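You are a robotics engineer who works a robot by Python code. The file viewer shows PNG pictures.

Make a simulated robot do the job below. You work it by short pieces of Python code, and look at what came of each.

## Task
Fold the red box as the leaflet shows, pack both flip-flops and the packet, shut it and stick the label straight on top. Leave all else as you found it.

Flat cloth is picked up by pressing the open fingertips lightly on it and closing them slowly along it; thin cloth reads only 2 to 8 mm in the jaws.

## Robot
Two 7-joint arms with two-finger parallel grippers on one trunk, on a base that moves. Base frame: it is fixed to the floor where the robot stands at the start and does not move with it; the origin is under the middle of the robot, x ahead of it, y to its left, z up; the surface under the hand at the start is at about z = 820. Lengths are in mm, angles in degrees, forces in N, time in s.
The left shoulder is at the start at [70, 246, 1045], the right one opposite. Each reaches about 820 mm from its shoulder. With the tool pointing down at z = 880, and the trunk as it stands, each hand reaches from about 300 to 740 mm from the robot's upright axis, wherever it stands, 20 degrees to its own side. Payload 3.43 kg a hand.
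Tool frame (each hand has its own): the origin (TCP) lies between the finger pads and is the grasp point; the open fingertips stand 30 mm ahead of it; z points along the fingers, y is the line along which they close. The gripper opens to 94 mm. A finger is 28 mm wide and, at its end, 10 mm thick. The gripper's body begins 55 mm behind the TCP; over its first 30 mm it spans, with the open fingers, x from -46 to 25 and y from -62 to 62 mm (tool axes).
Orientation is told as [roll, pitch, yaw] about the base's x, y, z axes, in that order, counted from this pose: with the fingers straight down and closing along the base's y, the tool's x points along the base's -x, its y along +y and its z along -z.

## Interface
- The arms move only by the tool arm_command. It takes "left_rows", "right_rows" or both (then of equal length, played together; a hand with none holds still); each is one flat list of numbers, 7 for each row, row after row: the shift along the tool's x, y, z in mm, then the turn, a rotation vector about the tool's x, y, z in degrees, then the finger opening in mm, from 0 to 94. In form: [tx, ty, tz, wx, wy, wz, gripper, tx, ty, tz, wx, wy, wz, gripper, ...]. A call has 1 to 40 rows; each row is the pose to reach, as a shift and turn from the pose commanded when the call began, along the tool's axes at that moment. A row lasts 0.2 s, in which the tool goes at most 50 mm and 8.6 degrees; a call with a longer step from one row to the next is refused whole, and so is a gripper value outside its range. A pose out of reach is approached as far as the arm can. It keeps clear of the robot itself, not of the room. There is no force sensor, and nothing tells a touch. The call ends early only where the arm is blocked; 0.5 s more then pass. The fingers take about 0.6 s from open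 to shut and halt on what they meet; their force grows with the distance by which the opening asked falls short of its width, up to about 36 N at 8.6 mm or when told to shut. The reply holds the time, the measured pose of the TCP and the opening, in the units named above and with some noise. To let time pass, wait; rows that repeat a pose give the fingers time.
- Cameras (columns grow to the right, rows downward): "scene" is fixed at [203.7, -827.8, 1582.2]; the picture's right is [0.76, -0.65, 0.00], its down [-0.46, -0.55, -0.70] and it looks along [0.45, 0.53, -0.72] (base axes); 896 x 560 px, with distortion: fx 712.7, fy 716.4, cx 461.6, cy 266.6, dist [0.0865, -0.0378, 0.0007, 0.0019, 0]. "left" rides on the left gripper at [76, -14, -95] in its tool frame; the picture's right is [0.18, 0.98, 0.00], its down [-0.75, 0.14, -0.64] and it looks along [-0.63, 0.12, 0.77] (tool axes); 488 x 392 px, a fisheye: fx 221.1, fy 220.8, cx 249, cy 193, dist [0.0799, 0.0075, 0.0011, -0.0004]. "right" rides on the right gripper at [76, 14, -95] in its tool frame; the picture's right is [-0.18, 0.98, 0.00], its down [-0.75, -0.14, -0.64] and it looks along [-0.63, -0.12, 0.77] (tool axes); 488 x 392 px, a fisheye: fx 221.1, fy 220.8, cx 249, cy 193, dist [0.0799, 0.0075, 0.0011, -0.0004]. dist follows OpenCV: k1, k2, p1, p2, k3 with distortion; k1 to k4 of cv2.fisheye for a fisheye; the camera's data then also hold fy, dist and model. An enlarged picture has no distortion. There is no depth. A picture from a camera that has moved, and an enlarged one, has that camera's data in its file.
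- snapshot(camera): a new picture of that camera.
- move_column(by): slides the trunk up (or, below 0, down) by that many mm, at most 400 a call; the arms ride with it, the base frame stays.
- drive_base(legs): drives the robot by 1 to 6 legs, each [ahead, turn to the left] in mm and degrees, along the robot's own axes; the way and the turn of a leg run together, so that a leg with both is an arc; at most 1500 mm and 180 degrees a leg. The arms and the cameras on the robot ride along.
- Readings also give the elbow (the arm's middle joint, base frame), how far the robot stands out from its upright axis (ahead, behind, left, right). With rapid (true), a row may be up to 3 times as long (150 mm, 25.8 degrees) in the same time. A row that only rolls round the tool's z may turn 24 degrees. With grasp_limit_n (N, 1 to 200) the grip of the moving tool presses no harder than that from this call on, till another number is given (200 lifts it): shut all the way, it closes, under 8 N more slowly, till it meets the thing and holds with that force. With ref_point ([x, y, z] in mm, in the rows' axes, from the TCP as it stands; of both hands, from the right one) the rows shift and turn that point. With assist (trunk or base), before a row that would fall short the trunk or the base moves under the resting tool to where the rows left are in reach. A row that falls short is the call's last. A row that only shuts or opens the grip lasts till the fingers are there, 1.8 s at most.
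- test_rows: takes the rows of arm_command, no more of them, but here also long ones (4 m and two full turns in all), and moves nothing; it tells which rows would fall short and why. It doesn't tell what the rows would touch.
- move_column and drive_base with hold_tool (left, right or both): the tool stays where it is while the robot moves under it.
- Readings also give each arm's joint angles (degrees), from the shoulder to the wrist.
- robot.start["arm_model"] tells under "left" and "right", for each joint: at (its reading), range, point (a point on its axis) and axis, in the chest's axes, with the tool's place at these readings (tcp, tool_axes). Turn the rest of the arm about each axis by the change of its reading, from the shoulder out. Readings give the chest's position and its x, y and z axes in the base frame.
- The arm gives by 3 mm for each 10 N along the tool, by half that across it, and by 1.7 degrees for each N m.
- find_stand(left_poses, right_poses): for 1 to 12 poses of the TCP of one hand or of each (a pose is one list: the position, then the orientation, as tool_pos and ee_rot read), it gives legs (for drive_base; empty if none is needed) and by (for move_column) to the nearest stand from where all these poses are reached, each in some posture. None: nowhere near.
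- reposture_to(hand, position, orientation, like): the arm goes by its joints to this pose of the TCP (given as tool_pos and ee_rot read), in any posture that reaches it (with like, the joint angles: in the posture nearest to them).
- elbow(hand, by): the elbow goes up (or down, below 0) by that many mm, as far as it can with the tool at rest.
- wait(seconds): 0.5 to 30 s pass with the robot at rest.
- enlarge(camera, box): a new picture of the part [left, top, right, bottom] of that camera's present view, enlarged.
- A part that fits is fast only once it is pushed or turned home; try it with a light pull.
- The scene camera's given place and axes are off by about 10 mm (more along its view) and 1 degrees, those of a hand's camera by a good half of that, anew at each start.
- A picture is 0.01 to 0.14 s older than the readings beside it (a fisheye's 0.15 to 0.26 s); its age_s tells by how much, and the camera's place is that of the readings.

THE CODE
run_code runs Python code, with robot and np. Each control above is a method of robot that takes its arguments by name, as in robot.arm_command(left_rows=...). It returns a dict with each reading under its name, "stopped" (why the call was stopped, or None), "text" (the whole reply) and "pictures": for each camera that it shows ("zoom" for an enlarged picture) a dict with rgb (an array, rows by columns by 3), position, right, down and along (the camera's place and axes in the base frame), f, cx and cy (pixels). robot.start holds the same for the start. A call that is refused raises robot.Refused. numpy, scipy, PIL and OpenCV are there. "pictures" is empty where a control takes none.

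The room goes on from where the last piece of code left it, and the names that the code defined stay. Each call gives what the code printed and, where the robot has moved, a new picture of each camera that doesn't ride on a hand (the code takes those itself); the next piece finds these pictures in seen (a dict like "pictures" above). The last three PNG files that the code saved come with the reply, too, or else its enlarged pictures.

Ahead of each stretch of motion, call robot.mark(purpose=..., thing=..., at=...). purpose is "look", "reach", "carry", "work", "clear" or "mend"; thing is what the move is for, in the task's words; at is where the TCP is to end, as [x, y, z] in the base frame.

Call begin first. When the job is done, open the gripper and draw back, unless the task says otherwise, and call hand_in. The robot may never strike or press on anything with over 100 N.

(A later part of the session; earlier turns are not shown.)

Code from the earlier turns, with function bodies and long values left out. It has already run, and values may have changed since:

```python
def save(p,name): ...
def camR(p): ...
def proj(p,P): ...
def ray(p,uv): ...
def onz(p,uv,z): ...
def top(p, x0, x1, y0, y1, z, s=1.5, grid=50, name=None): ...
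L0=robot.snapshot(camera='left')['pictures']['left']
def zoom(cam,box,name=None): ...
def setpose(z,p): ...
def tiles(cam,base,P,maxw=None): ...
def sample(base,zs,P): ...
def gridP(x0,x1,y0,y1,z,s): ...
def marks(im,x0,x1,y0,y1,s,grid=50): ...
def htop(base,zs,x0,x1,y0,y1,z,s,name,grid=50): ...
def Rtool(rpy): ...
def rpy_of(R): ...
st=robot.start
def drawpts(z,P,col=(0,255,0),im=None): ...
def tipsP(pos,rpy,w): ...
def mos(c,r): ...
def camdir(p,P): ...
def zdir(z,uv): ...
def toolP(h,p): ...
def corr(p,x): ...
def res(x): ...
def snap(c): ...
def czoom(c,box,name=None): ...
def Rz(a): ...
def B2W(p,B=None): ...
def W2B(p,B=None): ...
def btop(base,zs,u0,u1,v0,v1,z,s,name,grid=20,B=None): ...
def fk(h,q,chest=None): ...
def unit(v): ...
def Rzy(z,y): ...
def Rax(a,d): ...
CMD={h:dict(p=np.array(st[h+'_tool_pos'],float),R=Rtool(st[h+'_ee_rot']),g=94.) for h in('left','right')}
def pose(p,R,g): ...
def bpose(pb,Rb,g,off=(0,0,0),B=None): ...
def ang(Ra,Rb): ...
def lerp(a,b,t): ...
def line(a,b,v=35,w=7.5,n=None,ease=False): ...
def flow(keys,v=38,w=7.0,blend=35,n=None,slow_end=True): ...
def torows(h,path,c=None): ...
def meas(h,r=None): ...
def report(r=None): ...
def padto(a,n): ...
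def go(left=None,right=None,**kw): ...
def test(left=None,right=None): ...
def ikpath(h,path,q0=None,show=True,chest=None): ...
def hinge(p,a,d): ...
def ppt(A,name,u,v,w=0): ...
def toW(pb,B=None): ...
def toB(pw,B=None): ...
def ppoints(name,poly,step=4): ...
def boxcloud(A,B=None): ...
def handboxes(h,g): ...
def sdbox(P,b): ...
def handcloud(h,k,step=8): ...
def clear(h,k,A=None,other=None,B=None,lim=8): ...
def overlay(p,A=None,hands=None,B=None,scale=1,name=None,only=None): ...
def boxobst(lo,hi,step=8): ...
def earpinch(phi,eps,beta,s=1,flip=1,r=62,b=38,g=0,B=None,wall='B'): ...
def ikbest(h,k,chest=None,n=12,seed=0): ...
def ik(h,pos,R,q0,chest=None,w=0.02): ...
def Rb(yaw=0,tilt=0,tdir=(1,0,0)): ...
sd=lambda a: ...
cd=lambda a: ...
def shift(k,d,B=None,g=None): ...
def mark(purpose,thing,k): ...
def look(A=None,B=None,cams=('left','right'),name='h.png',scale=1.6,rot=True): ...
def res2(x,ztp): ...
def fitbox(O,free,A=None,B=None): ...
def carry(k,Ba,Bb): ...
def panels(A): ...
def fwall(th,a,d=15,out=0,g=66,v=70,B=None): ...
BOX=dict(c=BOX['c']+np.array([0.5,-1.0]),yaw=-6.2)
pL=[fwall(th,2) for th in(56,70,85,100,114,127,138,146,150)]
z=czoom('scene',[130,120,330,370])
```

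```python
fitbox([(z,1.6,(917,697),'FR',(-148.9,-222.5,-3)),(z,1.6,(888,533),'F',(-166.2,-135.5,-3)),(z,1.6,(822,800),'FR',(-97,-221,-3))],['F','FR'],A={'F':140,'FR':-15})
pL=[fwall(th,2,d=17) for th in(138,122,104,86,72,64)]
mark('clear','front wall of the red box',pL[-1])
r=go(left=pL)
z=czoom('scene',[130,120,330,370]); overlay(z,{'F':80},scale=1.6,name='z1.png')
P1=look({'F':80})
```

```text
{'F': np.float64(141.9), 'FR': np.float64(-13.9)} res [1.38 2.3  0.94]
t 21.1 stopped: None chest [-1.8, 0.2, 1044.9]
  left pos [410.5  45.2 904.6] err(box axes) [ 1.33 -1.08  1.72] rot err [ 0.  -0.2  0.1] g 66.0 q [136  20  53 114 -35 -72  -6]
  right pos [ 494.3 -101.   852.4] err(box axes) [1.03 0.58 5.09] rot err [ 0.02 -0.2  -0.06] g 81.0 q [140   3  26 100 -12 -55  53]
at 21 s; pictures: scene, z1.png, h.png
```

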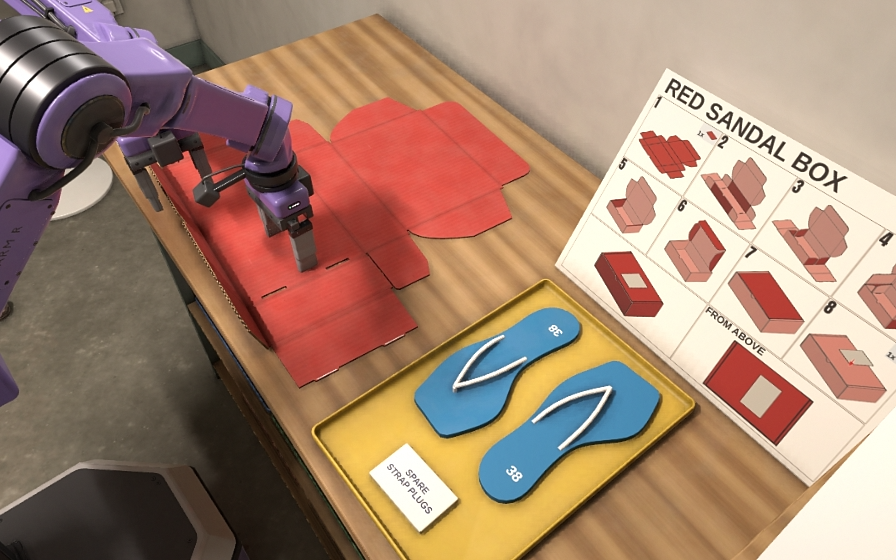

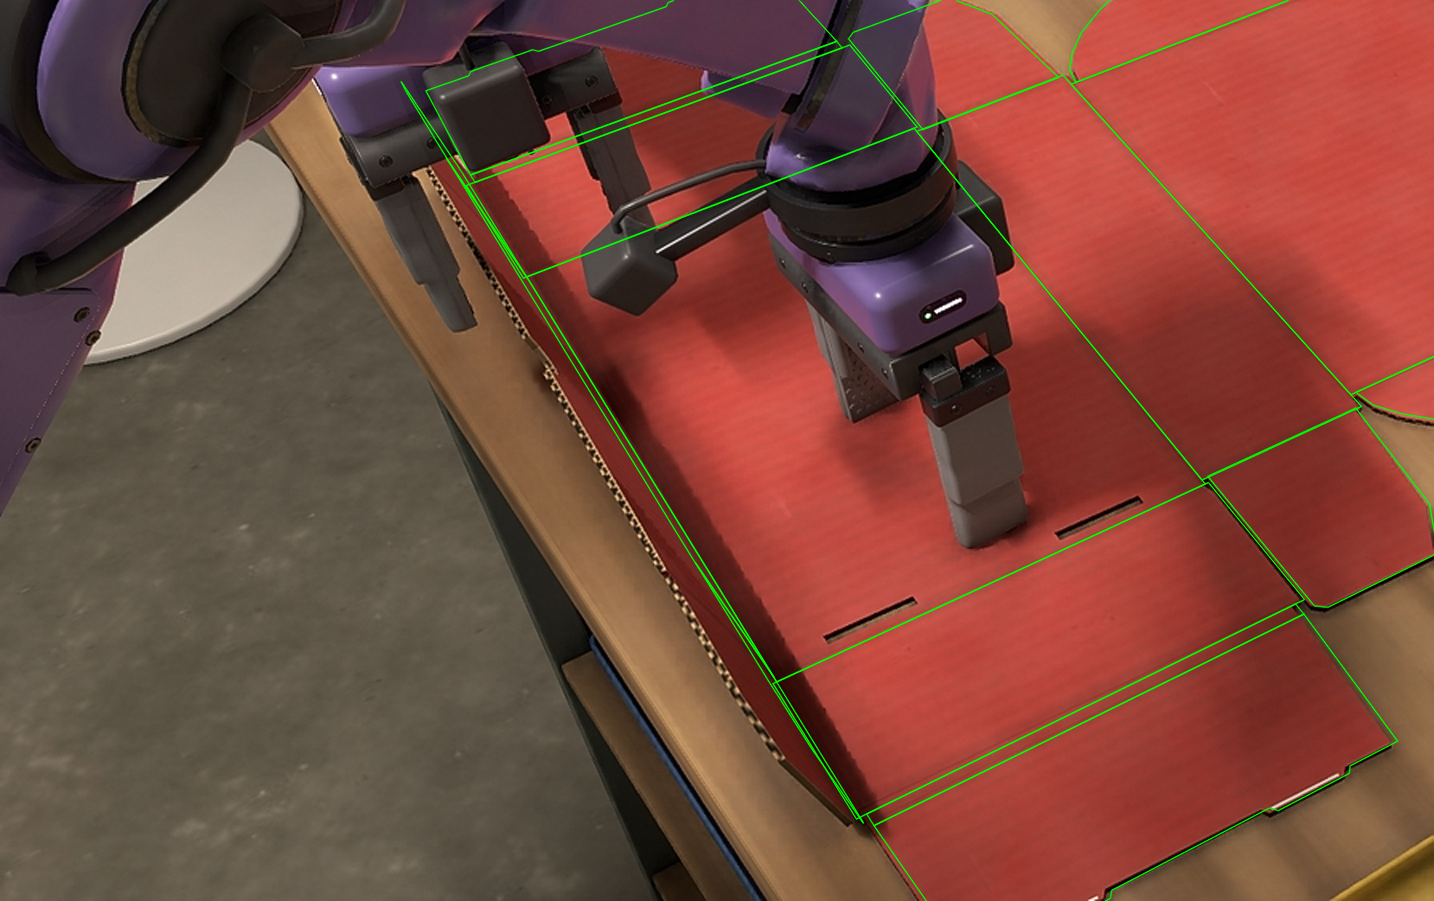

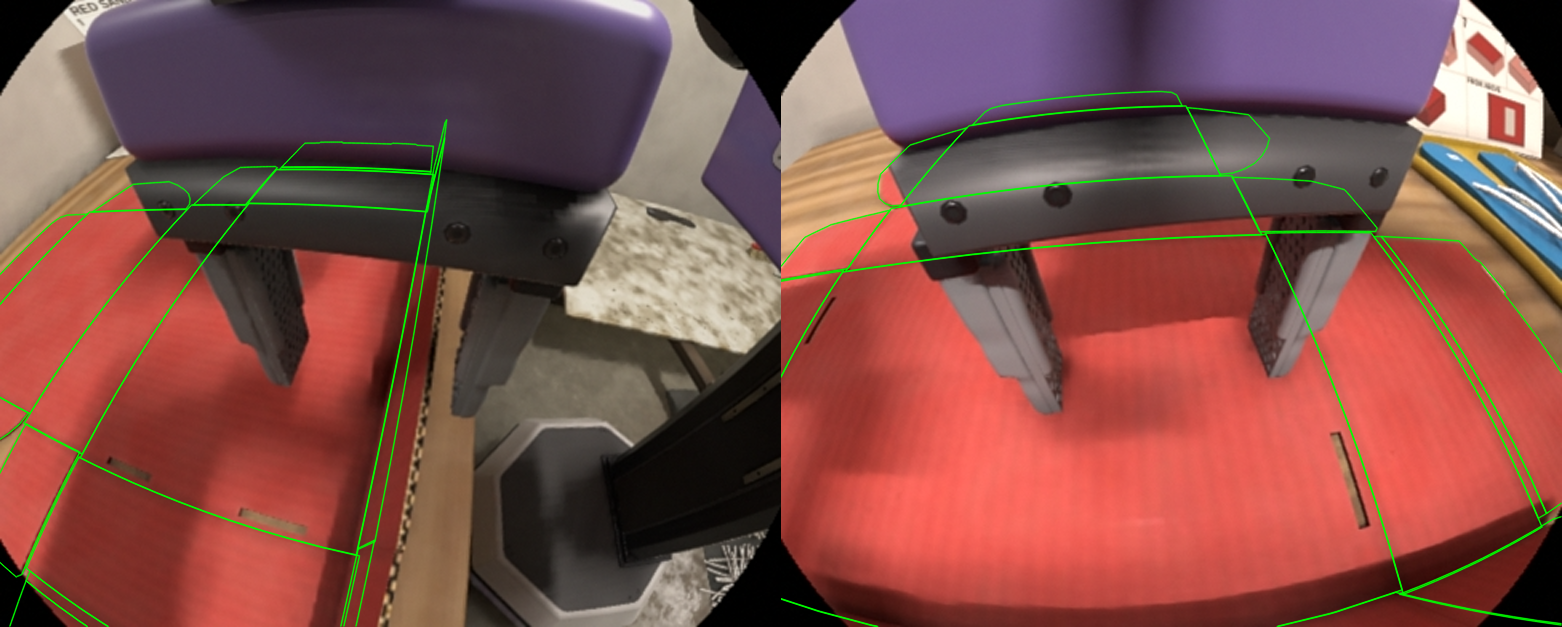

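```python
A,_=fitbox([(z,1.6,(785,758),'FR',(-148.9,-222.5,0)),(z,1.6,(680,592),'F',(-166.2,-135.5,0))],['F'],A={'F':70})
def pokepose(vz,u,a,s=1,g=94,B=None):
    """pad's tip edge of the outer finger at (u, s*v, z); hand leans inward by a"""
    return bpose((u,s*vz[0],vz[1]),Rb(0,a,(0,-s,0)),g,off=(0,s*g/2,30),B=B)
k0=pokepose((229,-3.0+0.7+4),124,4)
up=shift(CMD['left'],(0,0,45))
pL=flow([CMD['left'],up,shift(k0,(0,0,70)),k0],v=42,w=7.6,blend=45)
print(len(pL)); test(left=pL)
for k in pL:
    c=clear('left',k,A,other=CMD['right'],lim=6)
    if c: print(c)
```

```text
{'F': np.float64(71.7)} res [1.75 6.8 ]
16
every row is in reach
[(3.8, 'tip+', 'table'), (5.7, 'tip+', 'BL')]
at 21 s; pictures: scene
```

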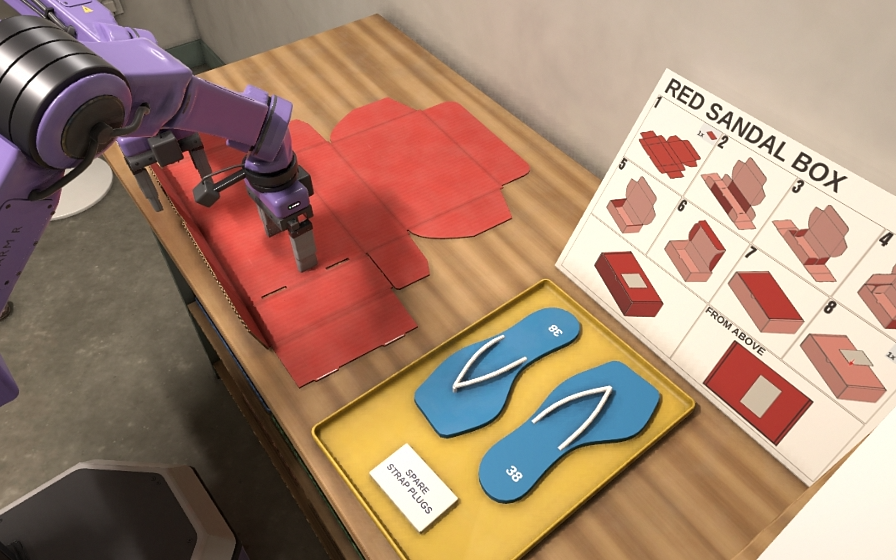

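```python
k1=pokepose((228,-3.3),124,4)
pL=flow([CMD['left'],up,shift(k0,(0,0,70)),shift(k1,(0,0,7))],v=42,w=7.6,blend=45)+[shift(k1,(0,0,2)),k1]
mark('reach','left back ear of the red box',k1)
r=go(left=pL)
zl=czoom('left',[220,90,400,250]); overlay(zl,A,{'left':meas('left')},scale=2,name='z1.png',only=['BL','IL','SL','B'])
zl2=czoom('left',[290,125,370,205],'z2.png')
P1=look(A)
```

```text
t 25.4 stopped: None chest [0.2, 0.2, 1045.2]
  left pos [637.4 132.8 853.7] err(box axes) [-1.03 -2.69  0.79] rot err [ 0.   0.  -0.1] g 91.9 q [115   6  32  56  -8 -79  39]
  right pos [ 494.3 -101.   852.4] err(box axes) [1.03 0.58 5.09] rot err [ 0.02 -0.2  -0.06] g 81.0 q [140   3  26 100 -12 -55  53]
at 25 s; pictures: scene, z1.png, z2.png, h.png
```

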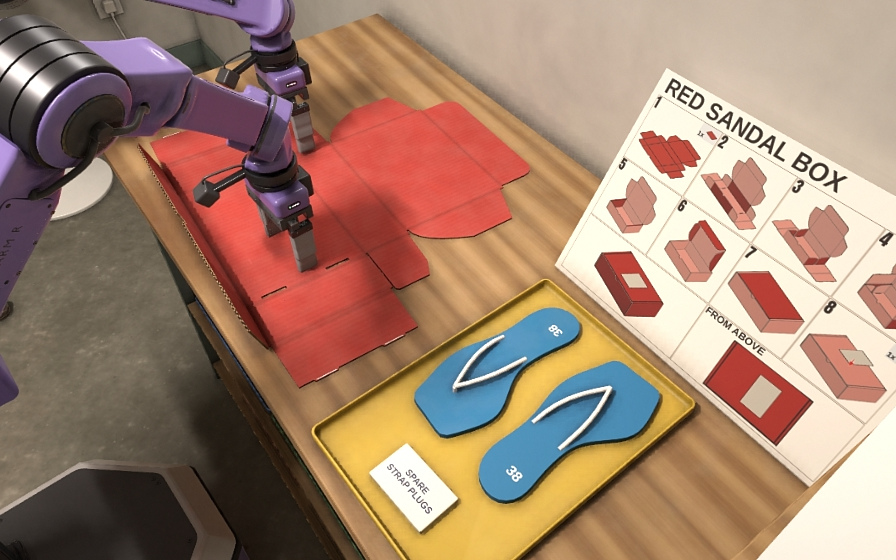

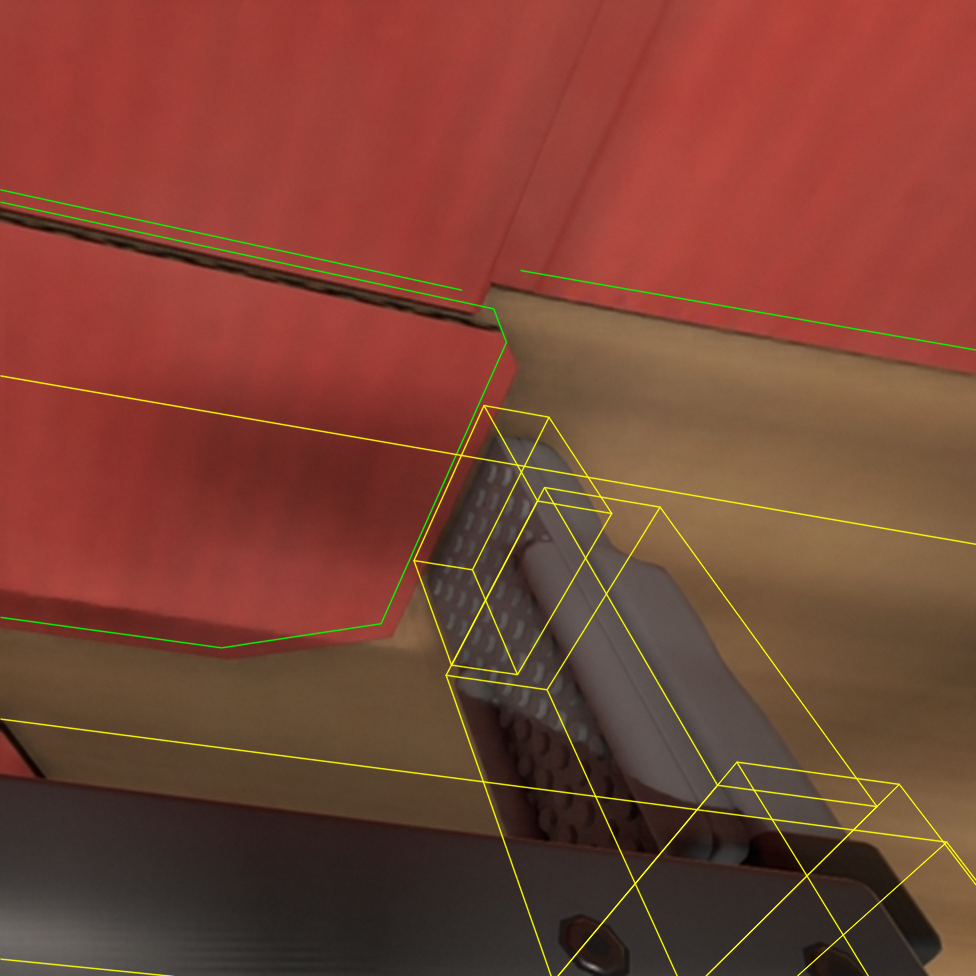

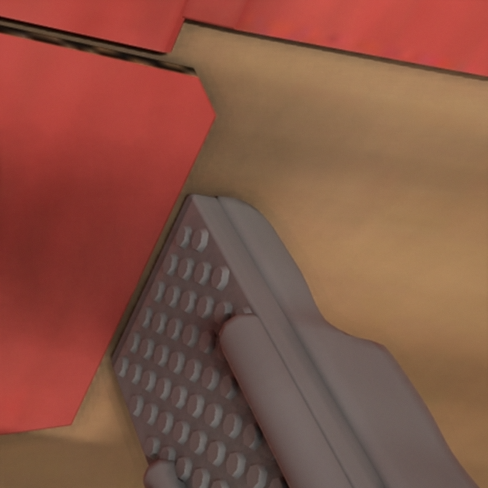

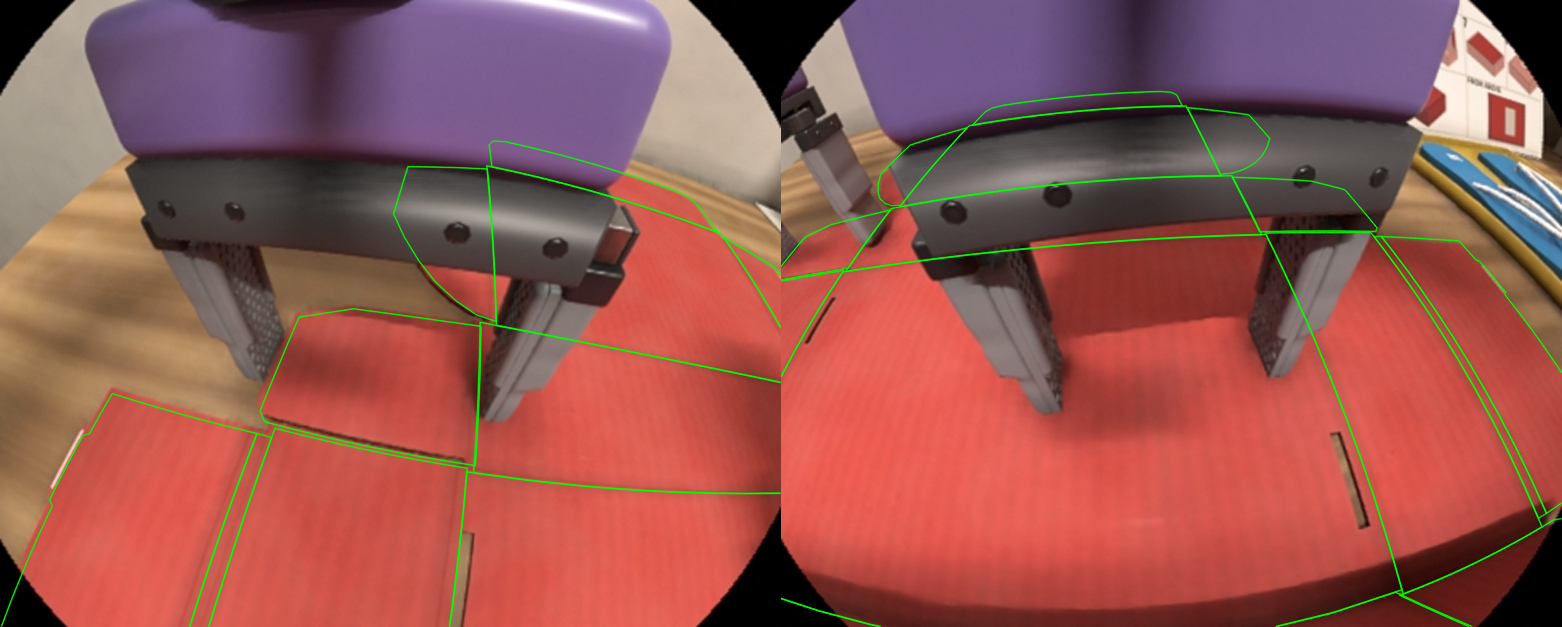

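```python
m=meas('left')
for uv in[(213,118),(150,258),(74,425)]:
    P=onz(zl2,uv,823); print('ear edge in tool',m['R'].T@(P-m['p']),'box',toB(P))
for uv in[(190,196),(113,358)]:
    d=ray(zl2,uv); o=m['R'].T@(zl2['position']-m['p']); d=m['R'].T@d; print('pad corner at z=28',o+d*(28-o[2])/d[2])
print(r['text'])
```

```text
ear edge in tool [20.93 47.03 27.49] box [102.11 225.55   0.  ]
ear edge in tool [ 0.97 47.26 27.47] box [122.07 225.74   0.  ]
ear edge in tool [-28.16  47.47  27.46] box [151.2  225.91   0.  ]
pad corner at z=28 [10.27 48.91 28.  ]
pad corner at z=28 [-15.81  48.82  28.  ]
time_s: 25.4
left_tool_pos: [637.4, 132.8, 853.7]
left_ee_rot: [-4.0, 0.0, -6.3]
left_gripper_width: 91.9
left_joint angles: [115.0, 6.0, 32.2, 55.6, -7.6, -79.0, 38.6]
left_elbow: [340.2, 262.1, 1147.5]
right_tool_pos: [494.3, -101.0, 852.4]
right_ee_rot: [0.0, -0.2, -1.0]
right_gripper_width: 81.0
right_joint angles: [140.0, 3.4, 26.3, 100.1, -12.0, -54.7, 53.2]
right_elbow: [278.7, -250.3, 1252.1]
left joints allow a turn about the tool's z of: [230.0, -150.0]
trunk travel left (down, up): [-625.0, 215.0]
robot x, y, heading: [3.1, -1.1, 0.1]
stands out: [701.0, 272.0, 335.0, 312.0]
chest position: [0.2, 0.2, 1045.2]
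chest axes: [[1.0, 0.0, 0.001], [0.0, 1.0, -0.0002], [-0.001, 0.0002, 1.0]]
at 25 s; pictures: none, as the robot has not moved
```

```python
VE=226.3; RE=87.6
def arcpt(eps,r,w,vh,zh=-1.5):
    return (vh+r*cd(eps)-w*sd(eps), zh+r*sd(eps)+w*cd(eps))
vh=VE-RE
pL=[pokepose((225.8,-3.9),124,4),pokepose((223.4,-3.8),124,4)]
for e,a in[(2,4),(6,5),(12,7),(19,9),(26,11),(33,13),(40,15),(45,16)]:
    pL.append(pokepose(arcpt(e,RE-2.6,-0.8,vh),124,a))
mark('work','left back ear of the red box',pL[-1])
r=go(left=pL)
A['BL']=45
zl2=czoom('left',[220,90,400,250],'z2.png')
z=czoom('scene',[230,60,400,200]); overlay(z,A,scale=1.3,name='z1.png')
P1=look(A)
```

```text
t 27.9 stopped: None chest [0.2, 0.3, 1045.2]
  left pos [635.8 114.6 923.4] err(box axes) [-0.66 -0.21  0.57] rot err [-0.  -0.  -0.1] g 92.0 q [119  11  38  55   2 -85  38]
  right pos [ 494.3 -101.   852.4] err(box axes) [1.03 0.58 5.09] rot err [ 0.02 -0.2  -0.06] g 81.0 q [140   3  26 100 -12 -55  53]
at 28 s; pictures: scene, z2.png, z1.png, h.png
```

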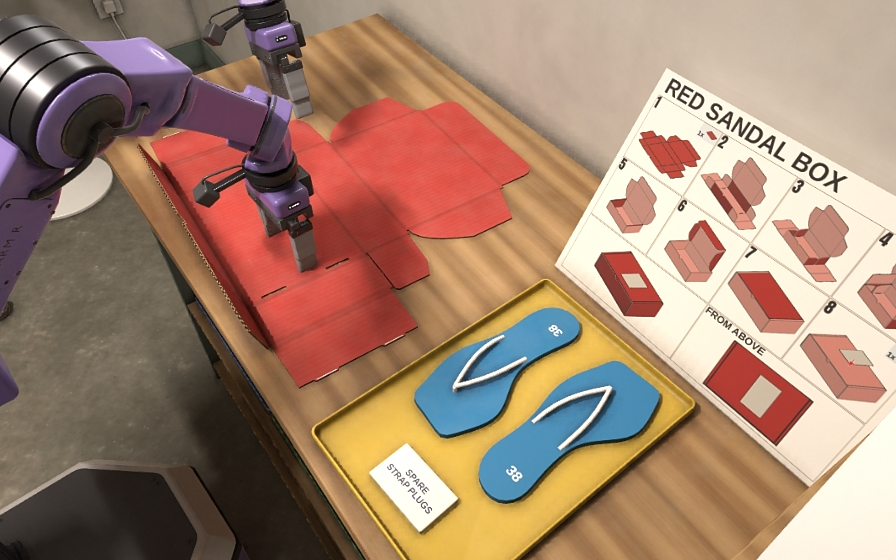

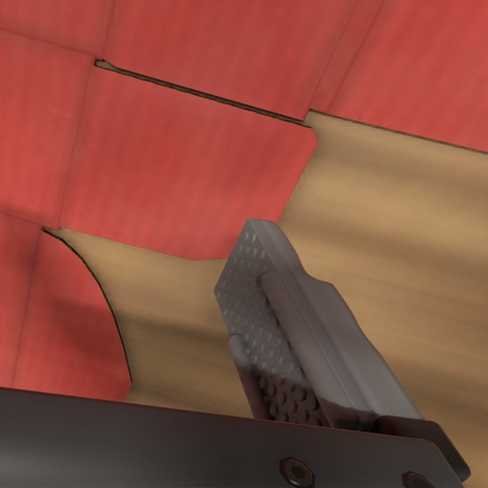

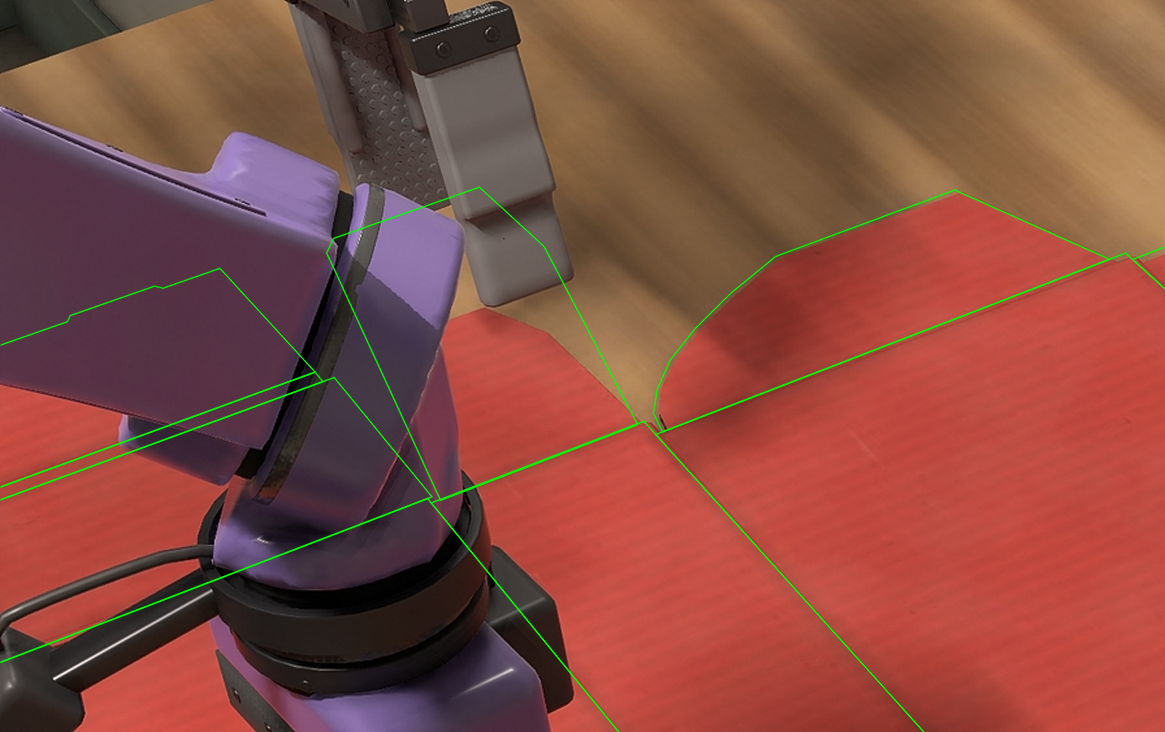

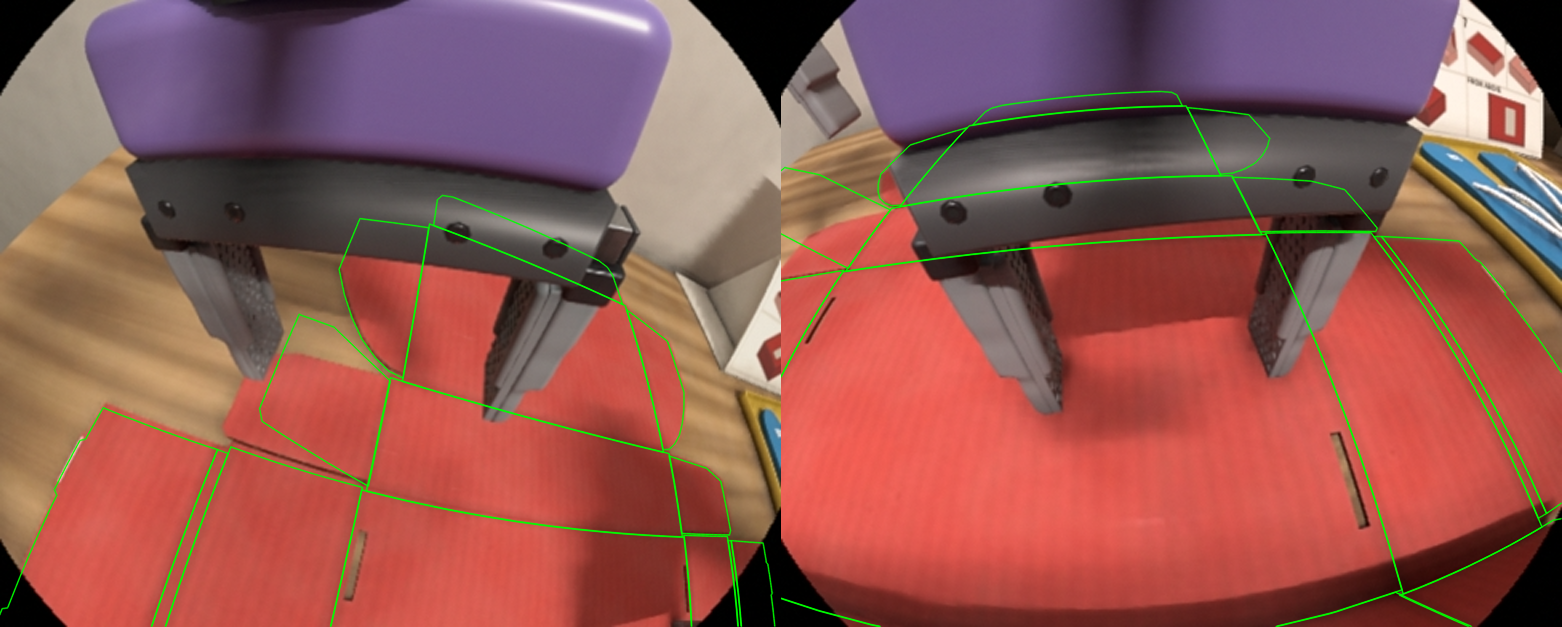

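```python
def pokepose(vz,u,a,s=1,g=94,B=None,ga=None):
    ga=ga or min(g,92)
    return bpose((u,s*vz[0],vz[1]),Rb(0,a,(0,-s,0)),g,off=(0,s*ga/2,30),B=B)
pL=flow([CMD['left'],pokepose((228,25),124,6),pokepose((228,2),124,4)],n=4,blend=15)+[pokepose((228,-2.5),124,4),pokepose((227,-3.6),124,4),pokepose((223,-3.6),124,4),pokepose((219.3,-3.6),124,4)]
mark('mend','left back ear of the red box',pL[-1])
r=go(left=pL)
A['BL']=0
zl2=czoom('left',[290,125,370,205],'z2.png')
m=meas('left'); print('pad edge',toB(m['p']+m['R']@[0,m['g']/2,30]))
z=czoom('scene',[230,60,400,200]); overlay(z,A,scale=1.3,name='z1.png')
```

```text
t 29.7 stopped: None chest [-2.2, 0.9, 1044.8]
  left pos [639.3 130.2 852.5] err(box axes) [ 1.13  2.63 -0.04] rot err [ 0.4 -0.1 -0.2] g 93.2 q [115   5  31  55  -6 -78  38]
  right pos [ 494.3 -101.   852.4] err(box axes) [1.03 0.58 5.09] rot err [ 0.01 -0.1  -0.06] g 81.0 q [140   4  26 100 -12 -55  53]
pad edge [125.35 222.76  -3.37]
at 30 s; pictures: scene, z2.png, z1.png
```

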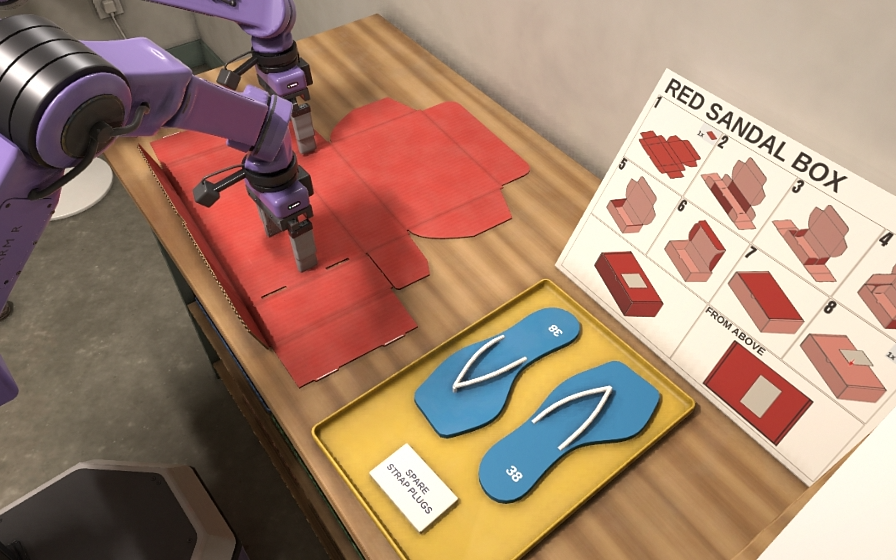

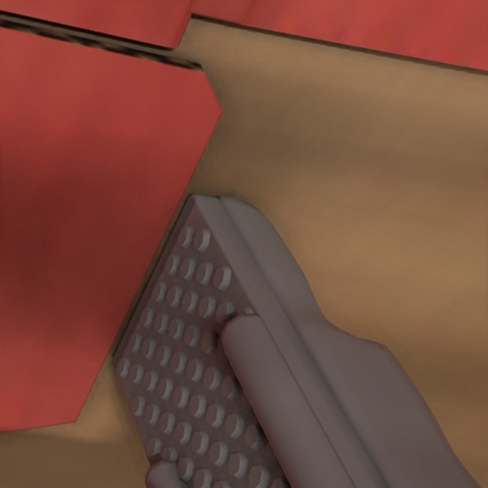

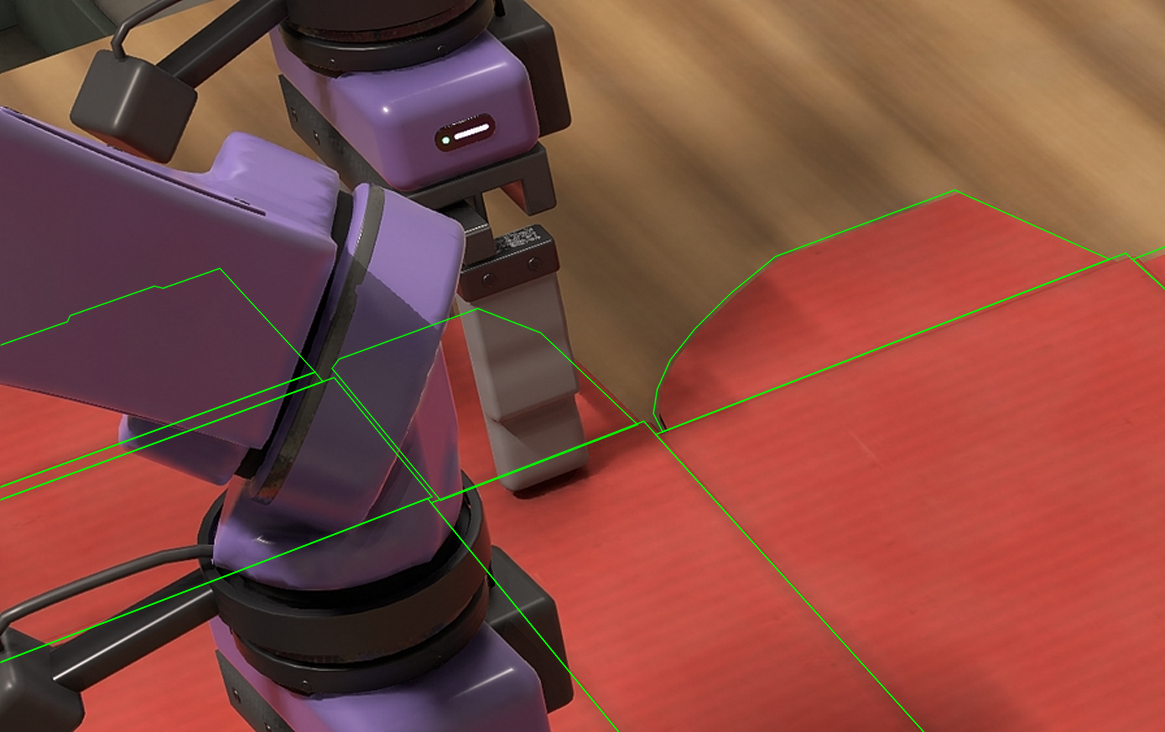

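```python
vh=222.3-RE
pL=[pokepose((219.6,-4.4),124,4)]+[pokepose(arcpt(e,RE-2.7,-1.8,vh),124,a) for e,a in[(2,4),(5,4),(9,4)]]
mark('work','left back ear of the red box',pL[-1])
r=go(left=pL)
A['BL']=9
zl2=czoom('left',[290,125,370,205],'z2.png')
zl3=czoom('left',[170,90,400,250],'z3.png')
m=meas('left'); print('pad edge',toB(m['p']+m['R']@[0,m['g']/2,30]))
z=czoom('scene',[230,60,400,200]); overlay(z,A,scale=1.3,name='z1.png')
```

```text
t 31.0 stopped: None chest [-2.3, 1.0, 1044.8]
  left pos [638.  128.8 866.4] err(box axes) [-0.01  1.56  0.26] rot err [ 0.5 -0.3 -0.3] g 93.2 q [117   5  31  56  -6 -80  39]
  right pos [ 494.3 -101.   852.4] err(box axes) [1.03 0.58 5.09] rot err [ 0.01 -0.1  -0.06] g 81.0 q [140   4  26 100 -12 -55  53]
pad edge [124.4  221.28  10.61]
at 31 s; pictures: scene, z2.png, z3.png, z1.png
```

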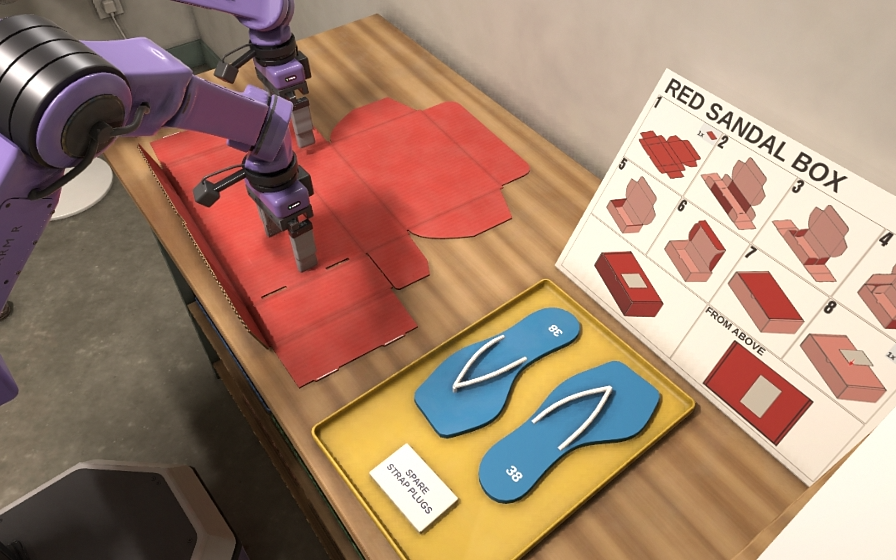

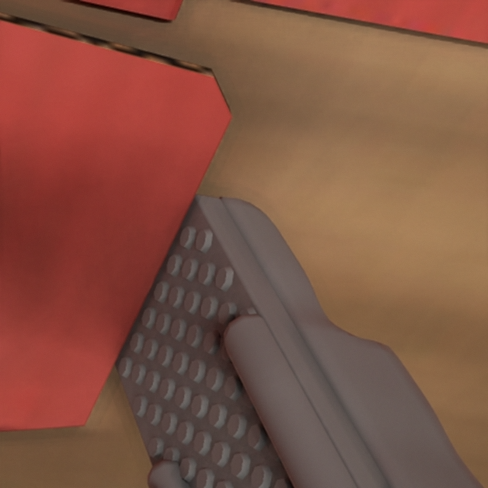

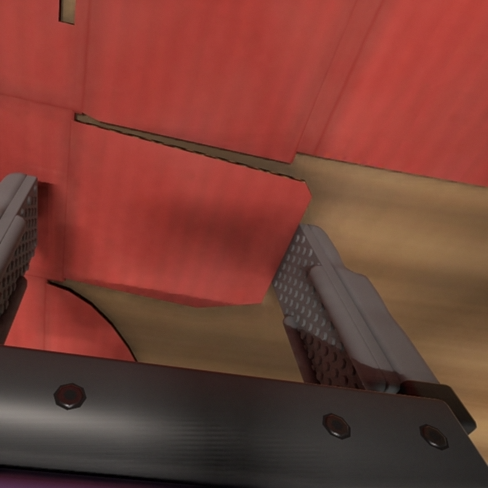

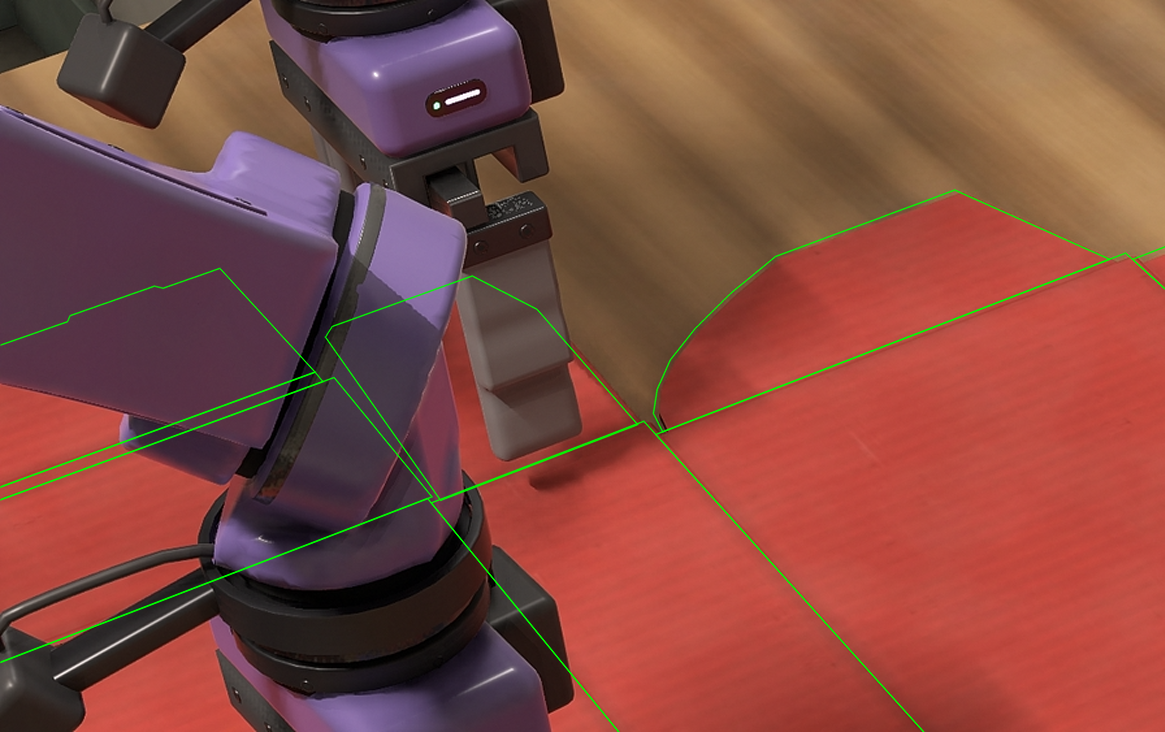

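```python
pL=[pokepose(arcpt(e,RE-p,-1.8,vh),124,a) for e,a,p in[(13,7,2.8),(19,12,3),(25,17,3.2),(31,21,3.5),(36,23,4),(40,24,4.5)]]
mark('work','left back ear of the red box',pL[-1])
r=go(left=pL)
A['BL']=40
zl2=czoom('left',[290,125,370,205],'z2.png')
zl3=czoom('left',[170,90,400,250],'z3.png')
m=meas('left'); print('pad edge',toB(m['p']+m['R']@[0,m['g']/2,30]))
z=czoom('scene',[230,60,400,200]); overlay(z,A,scale=1.3,name='z1.png')
```

```text
t 32.7 stopped: None chest [-1.5, 0.5, 1046.2]
  left pos [637.5 124.8 921.6] err(box axes) [-0.07  2.88  1.95] rot err [ 0.8 -0.3 -0.2] g 92.9 q [117  16  41  56   4 -84  33]
  right pos [ 494.3 -101.   852.4] err(box axes) [1.03 0.58 5.09] rot err [ 0.01 -0.1  -0.06] g 81.0 q [140   4  26 100 -12 -55  53]
pad edge [124.28 203.45  52.73]
at 33 s; pictures: scene, z2.png, z3.png, z1.png
```

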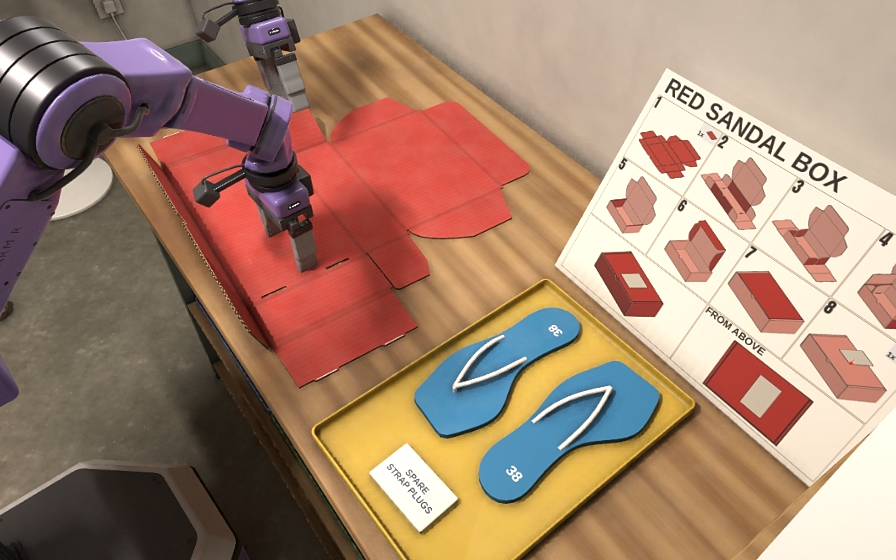

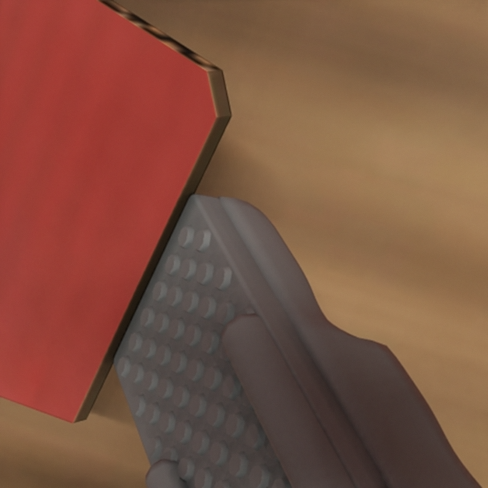

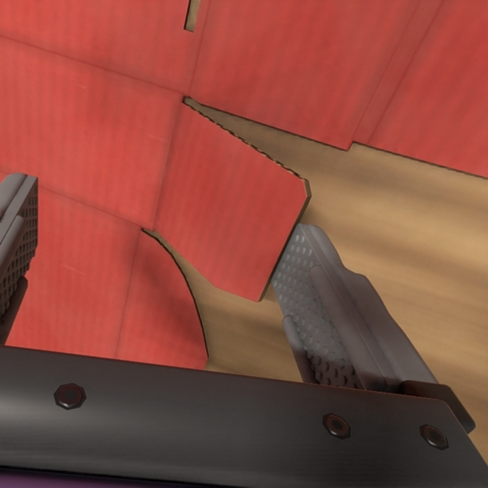

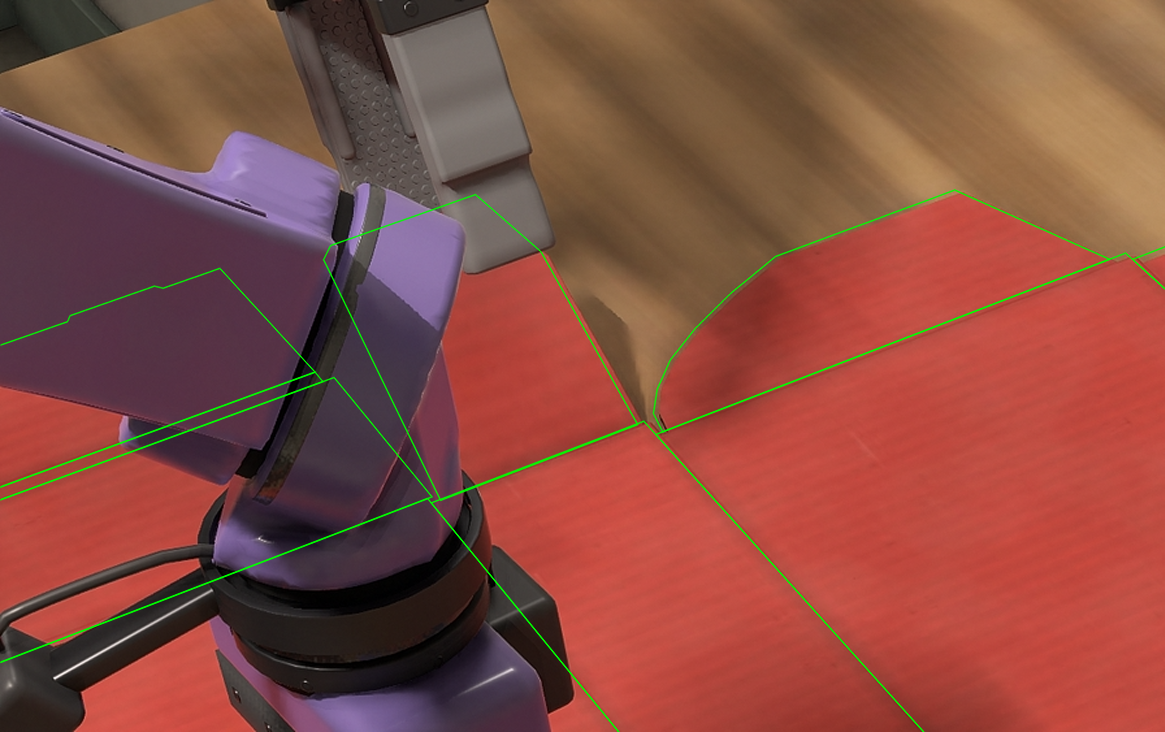

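```python
pL=[pokepose(arcpt(e,r_,0,vh),124,22) for e,r_ in[(38,92),(30,95),(20,95),(11,95)]]
mark('reach','left back ear of the red box',pL[-1])
r=go(left=pL)
A['BL']=20
zl3=czoom('left',[170,90,400,250]); overlay(zl3,A,scale=2,name='z3.png',only=['BL','B','SL'])
z=czoom('scene',[230,60,400,200]); overlay(z,A,scale=1.3,name='z1.png')
```

```text
t 34.0 stopped: None chest [-1.3, -0.0, 1046.2]
  left pos [640.1 146.8 884.4] err(box axes) [ 0.14 -1.82 -0.27] rot err [ 0.   0.2 -0.2] g 92.0 q [114  17  39  56   2 -81  30]
  right pos [ 494.3 -101.   852.4] err(box axes) [1.03 0.58 5.09] rot err [ 0.01 -0.1  -0.06] g 81.0 q [140   4  26 100 -12 -55  53]
at 34 s; pictures: scene, z3.png, z1.png
```

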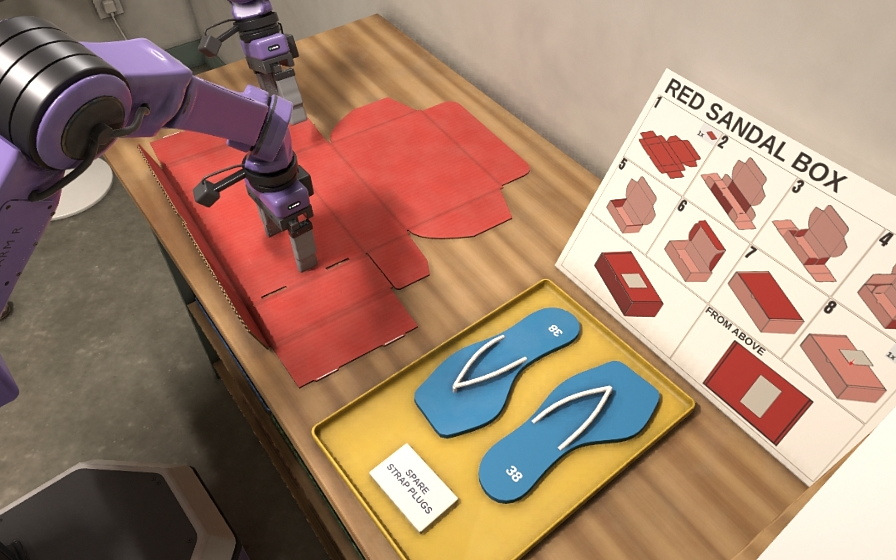

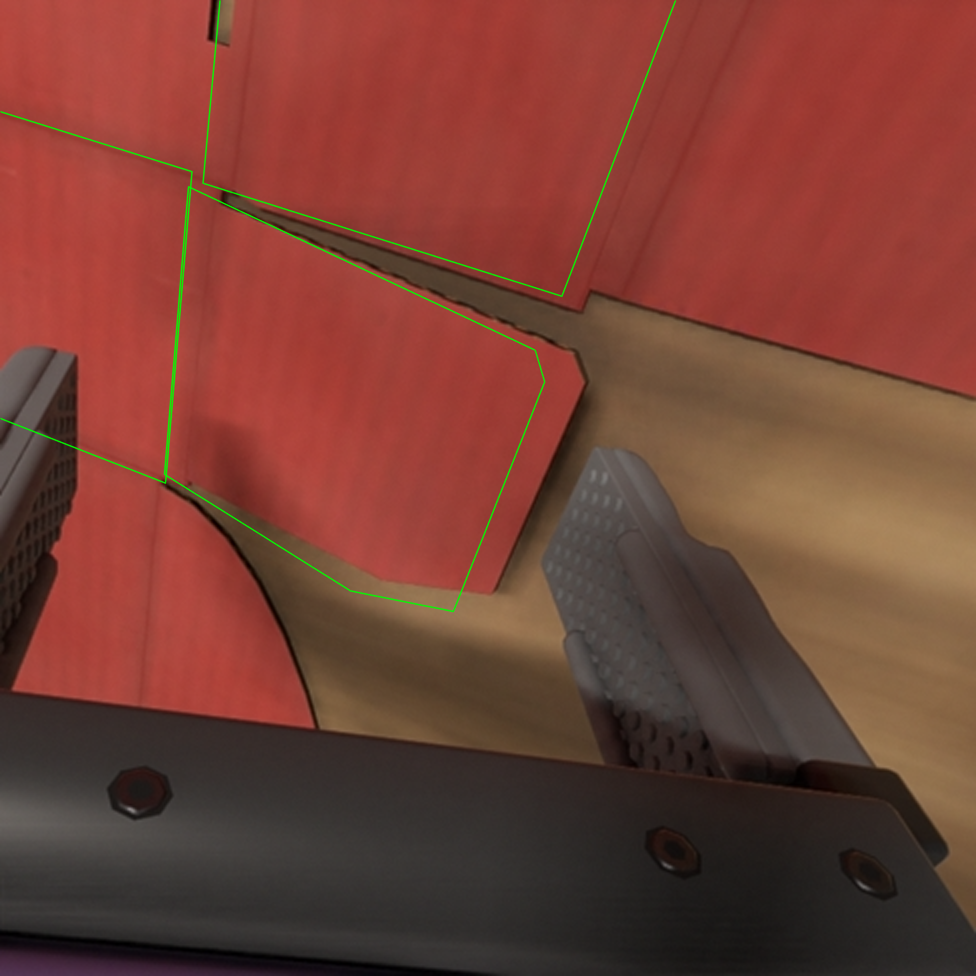

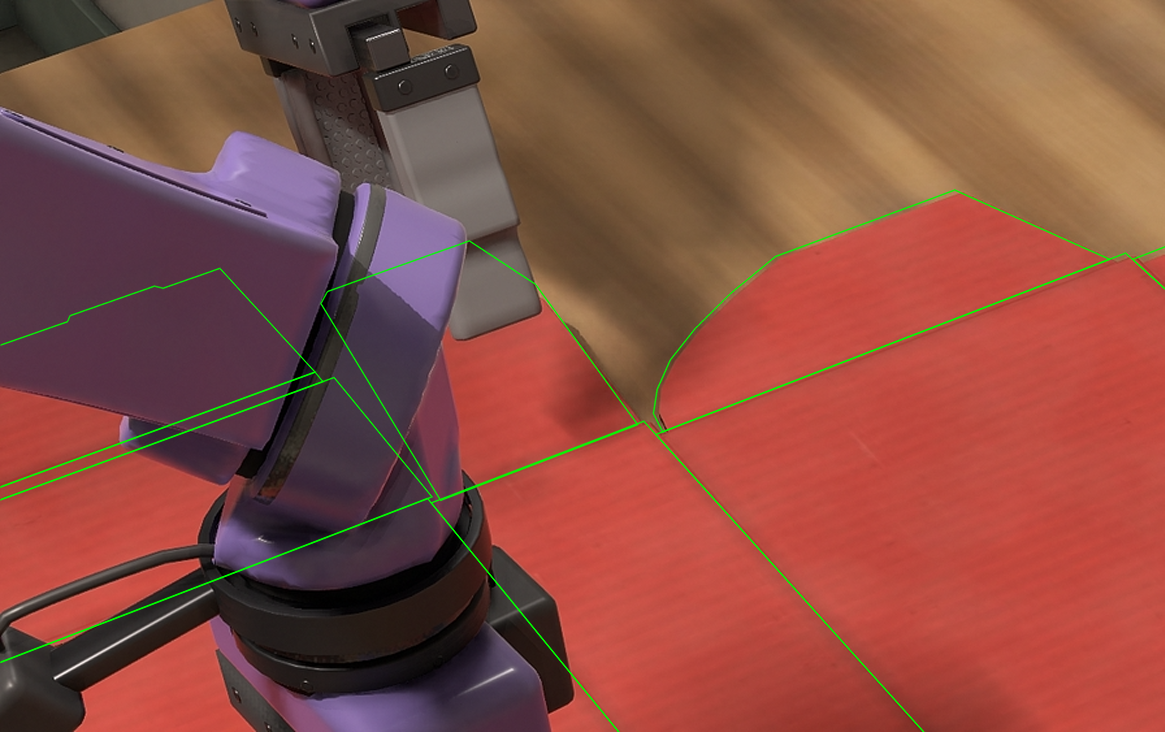

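```python
fitbox([(zl3,2,(586,381),'BL',(98.6,222.5)),(zl3,2,(495,592),'BL',(148.9,222.5)),(zl3,2,(582,311),'SL',(93.1,214.1)),(zl3,2,(190,484),'B',(166.8,135.4))],['x','y','BL'],A=A); print(BOX)
m=meas('left')
print('cam in tool (corr)',m['R'].T@(zl3['position']-m['p']))
raw=robot.snapshot(camera='left')['pictures']['left']; print('cam in tool raw',m['R'].T@(raw['position']-m['p']), m['R'].T@camR(raw).T)
m0=meas('left',st); print('start raw',m0['R'].T@(L0['position']-m0['p']), m0['R'].T@camR(L0).T)
for uv in[(596,447),(543,562),(77,356),(76,510)]:
    d=ray(zl3,(uv[0]/2,uv[1]/2)); o=m['R'].T@(zl3['position']-m['p']); d=m['R'].T@d; print('pad corner at z=28',o+d*(28-o[2])/d[2])
```

```text
{'x': np.float64(496.2), 'y': np.float64(-28.8), 'BL': np.float64(13.4)} res [1.39 1.51 1.4  2.8 ]
{'c': array([495.66, -33.38]), 'yaw': -6.2}
cam in tool (corr) [  74.26  -15.79 -101.73]
cam in tool raw [ 76.25 -13.71 -95.02] [[ 0.18 -0.75 -0.63]
 [ 0.98  0.14  0.12]
 [ 0.   -0.64  0.76]]
start raw [ 76.7  -16.24 -94.33] [[ 0.18 -0.75 -0.63]
 [ 0.98  0.14  0.12]
 [ 0.   -0.64  0.77]]
pad corner at z=28 [12.23 49.71 28.  ]
pad corner at z=28 [-14.74  49.98  28.  ]
pad corner at z=28 [ 12.15 -43.65  28.  ]
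pad corner at z=28 [-19.52 -43.71  28.  ]
at 34 s; pictures: none, as the robot has not moved
```

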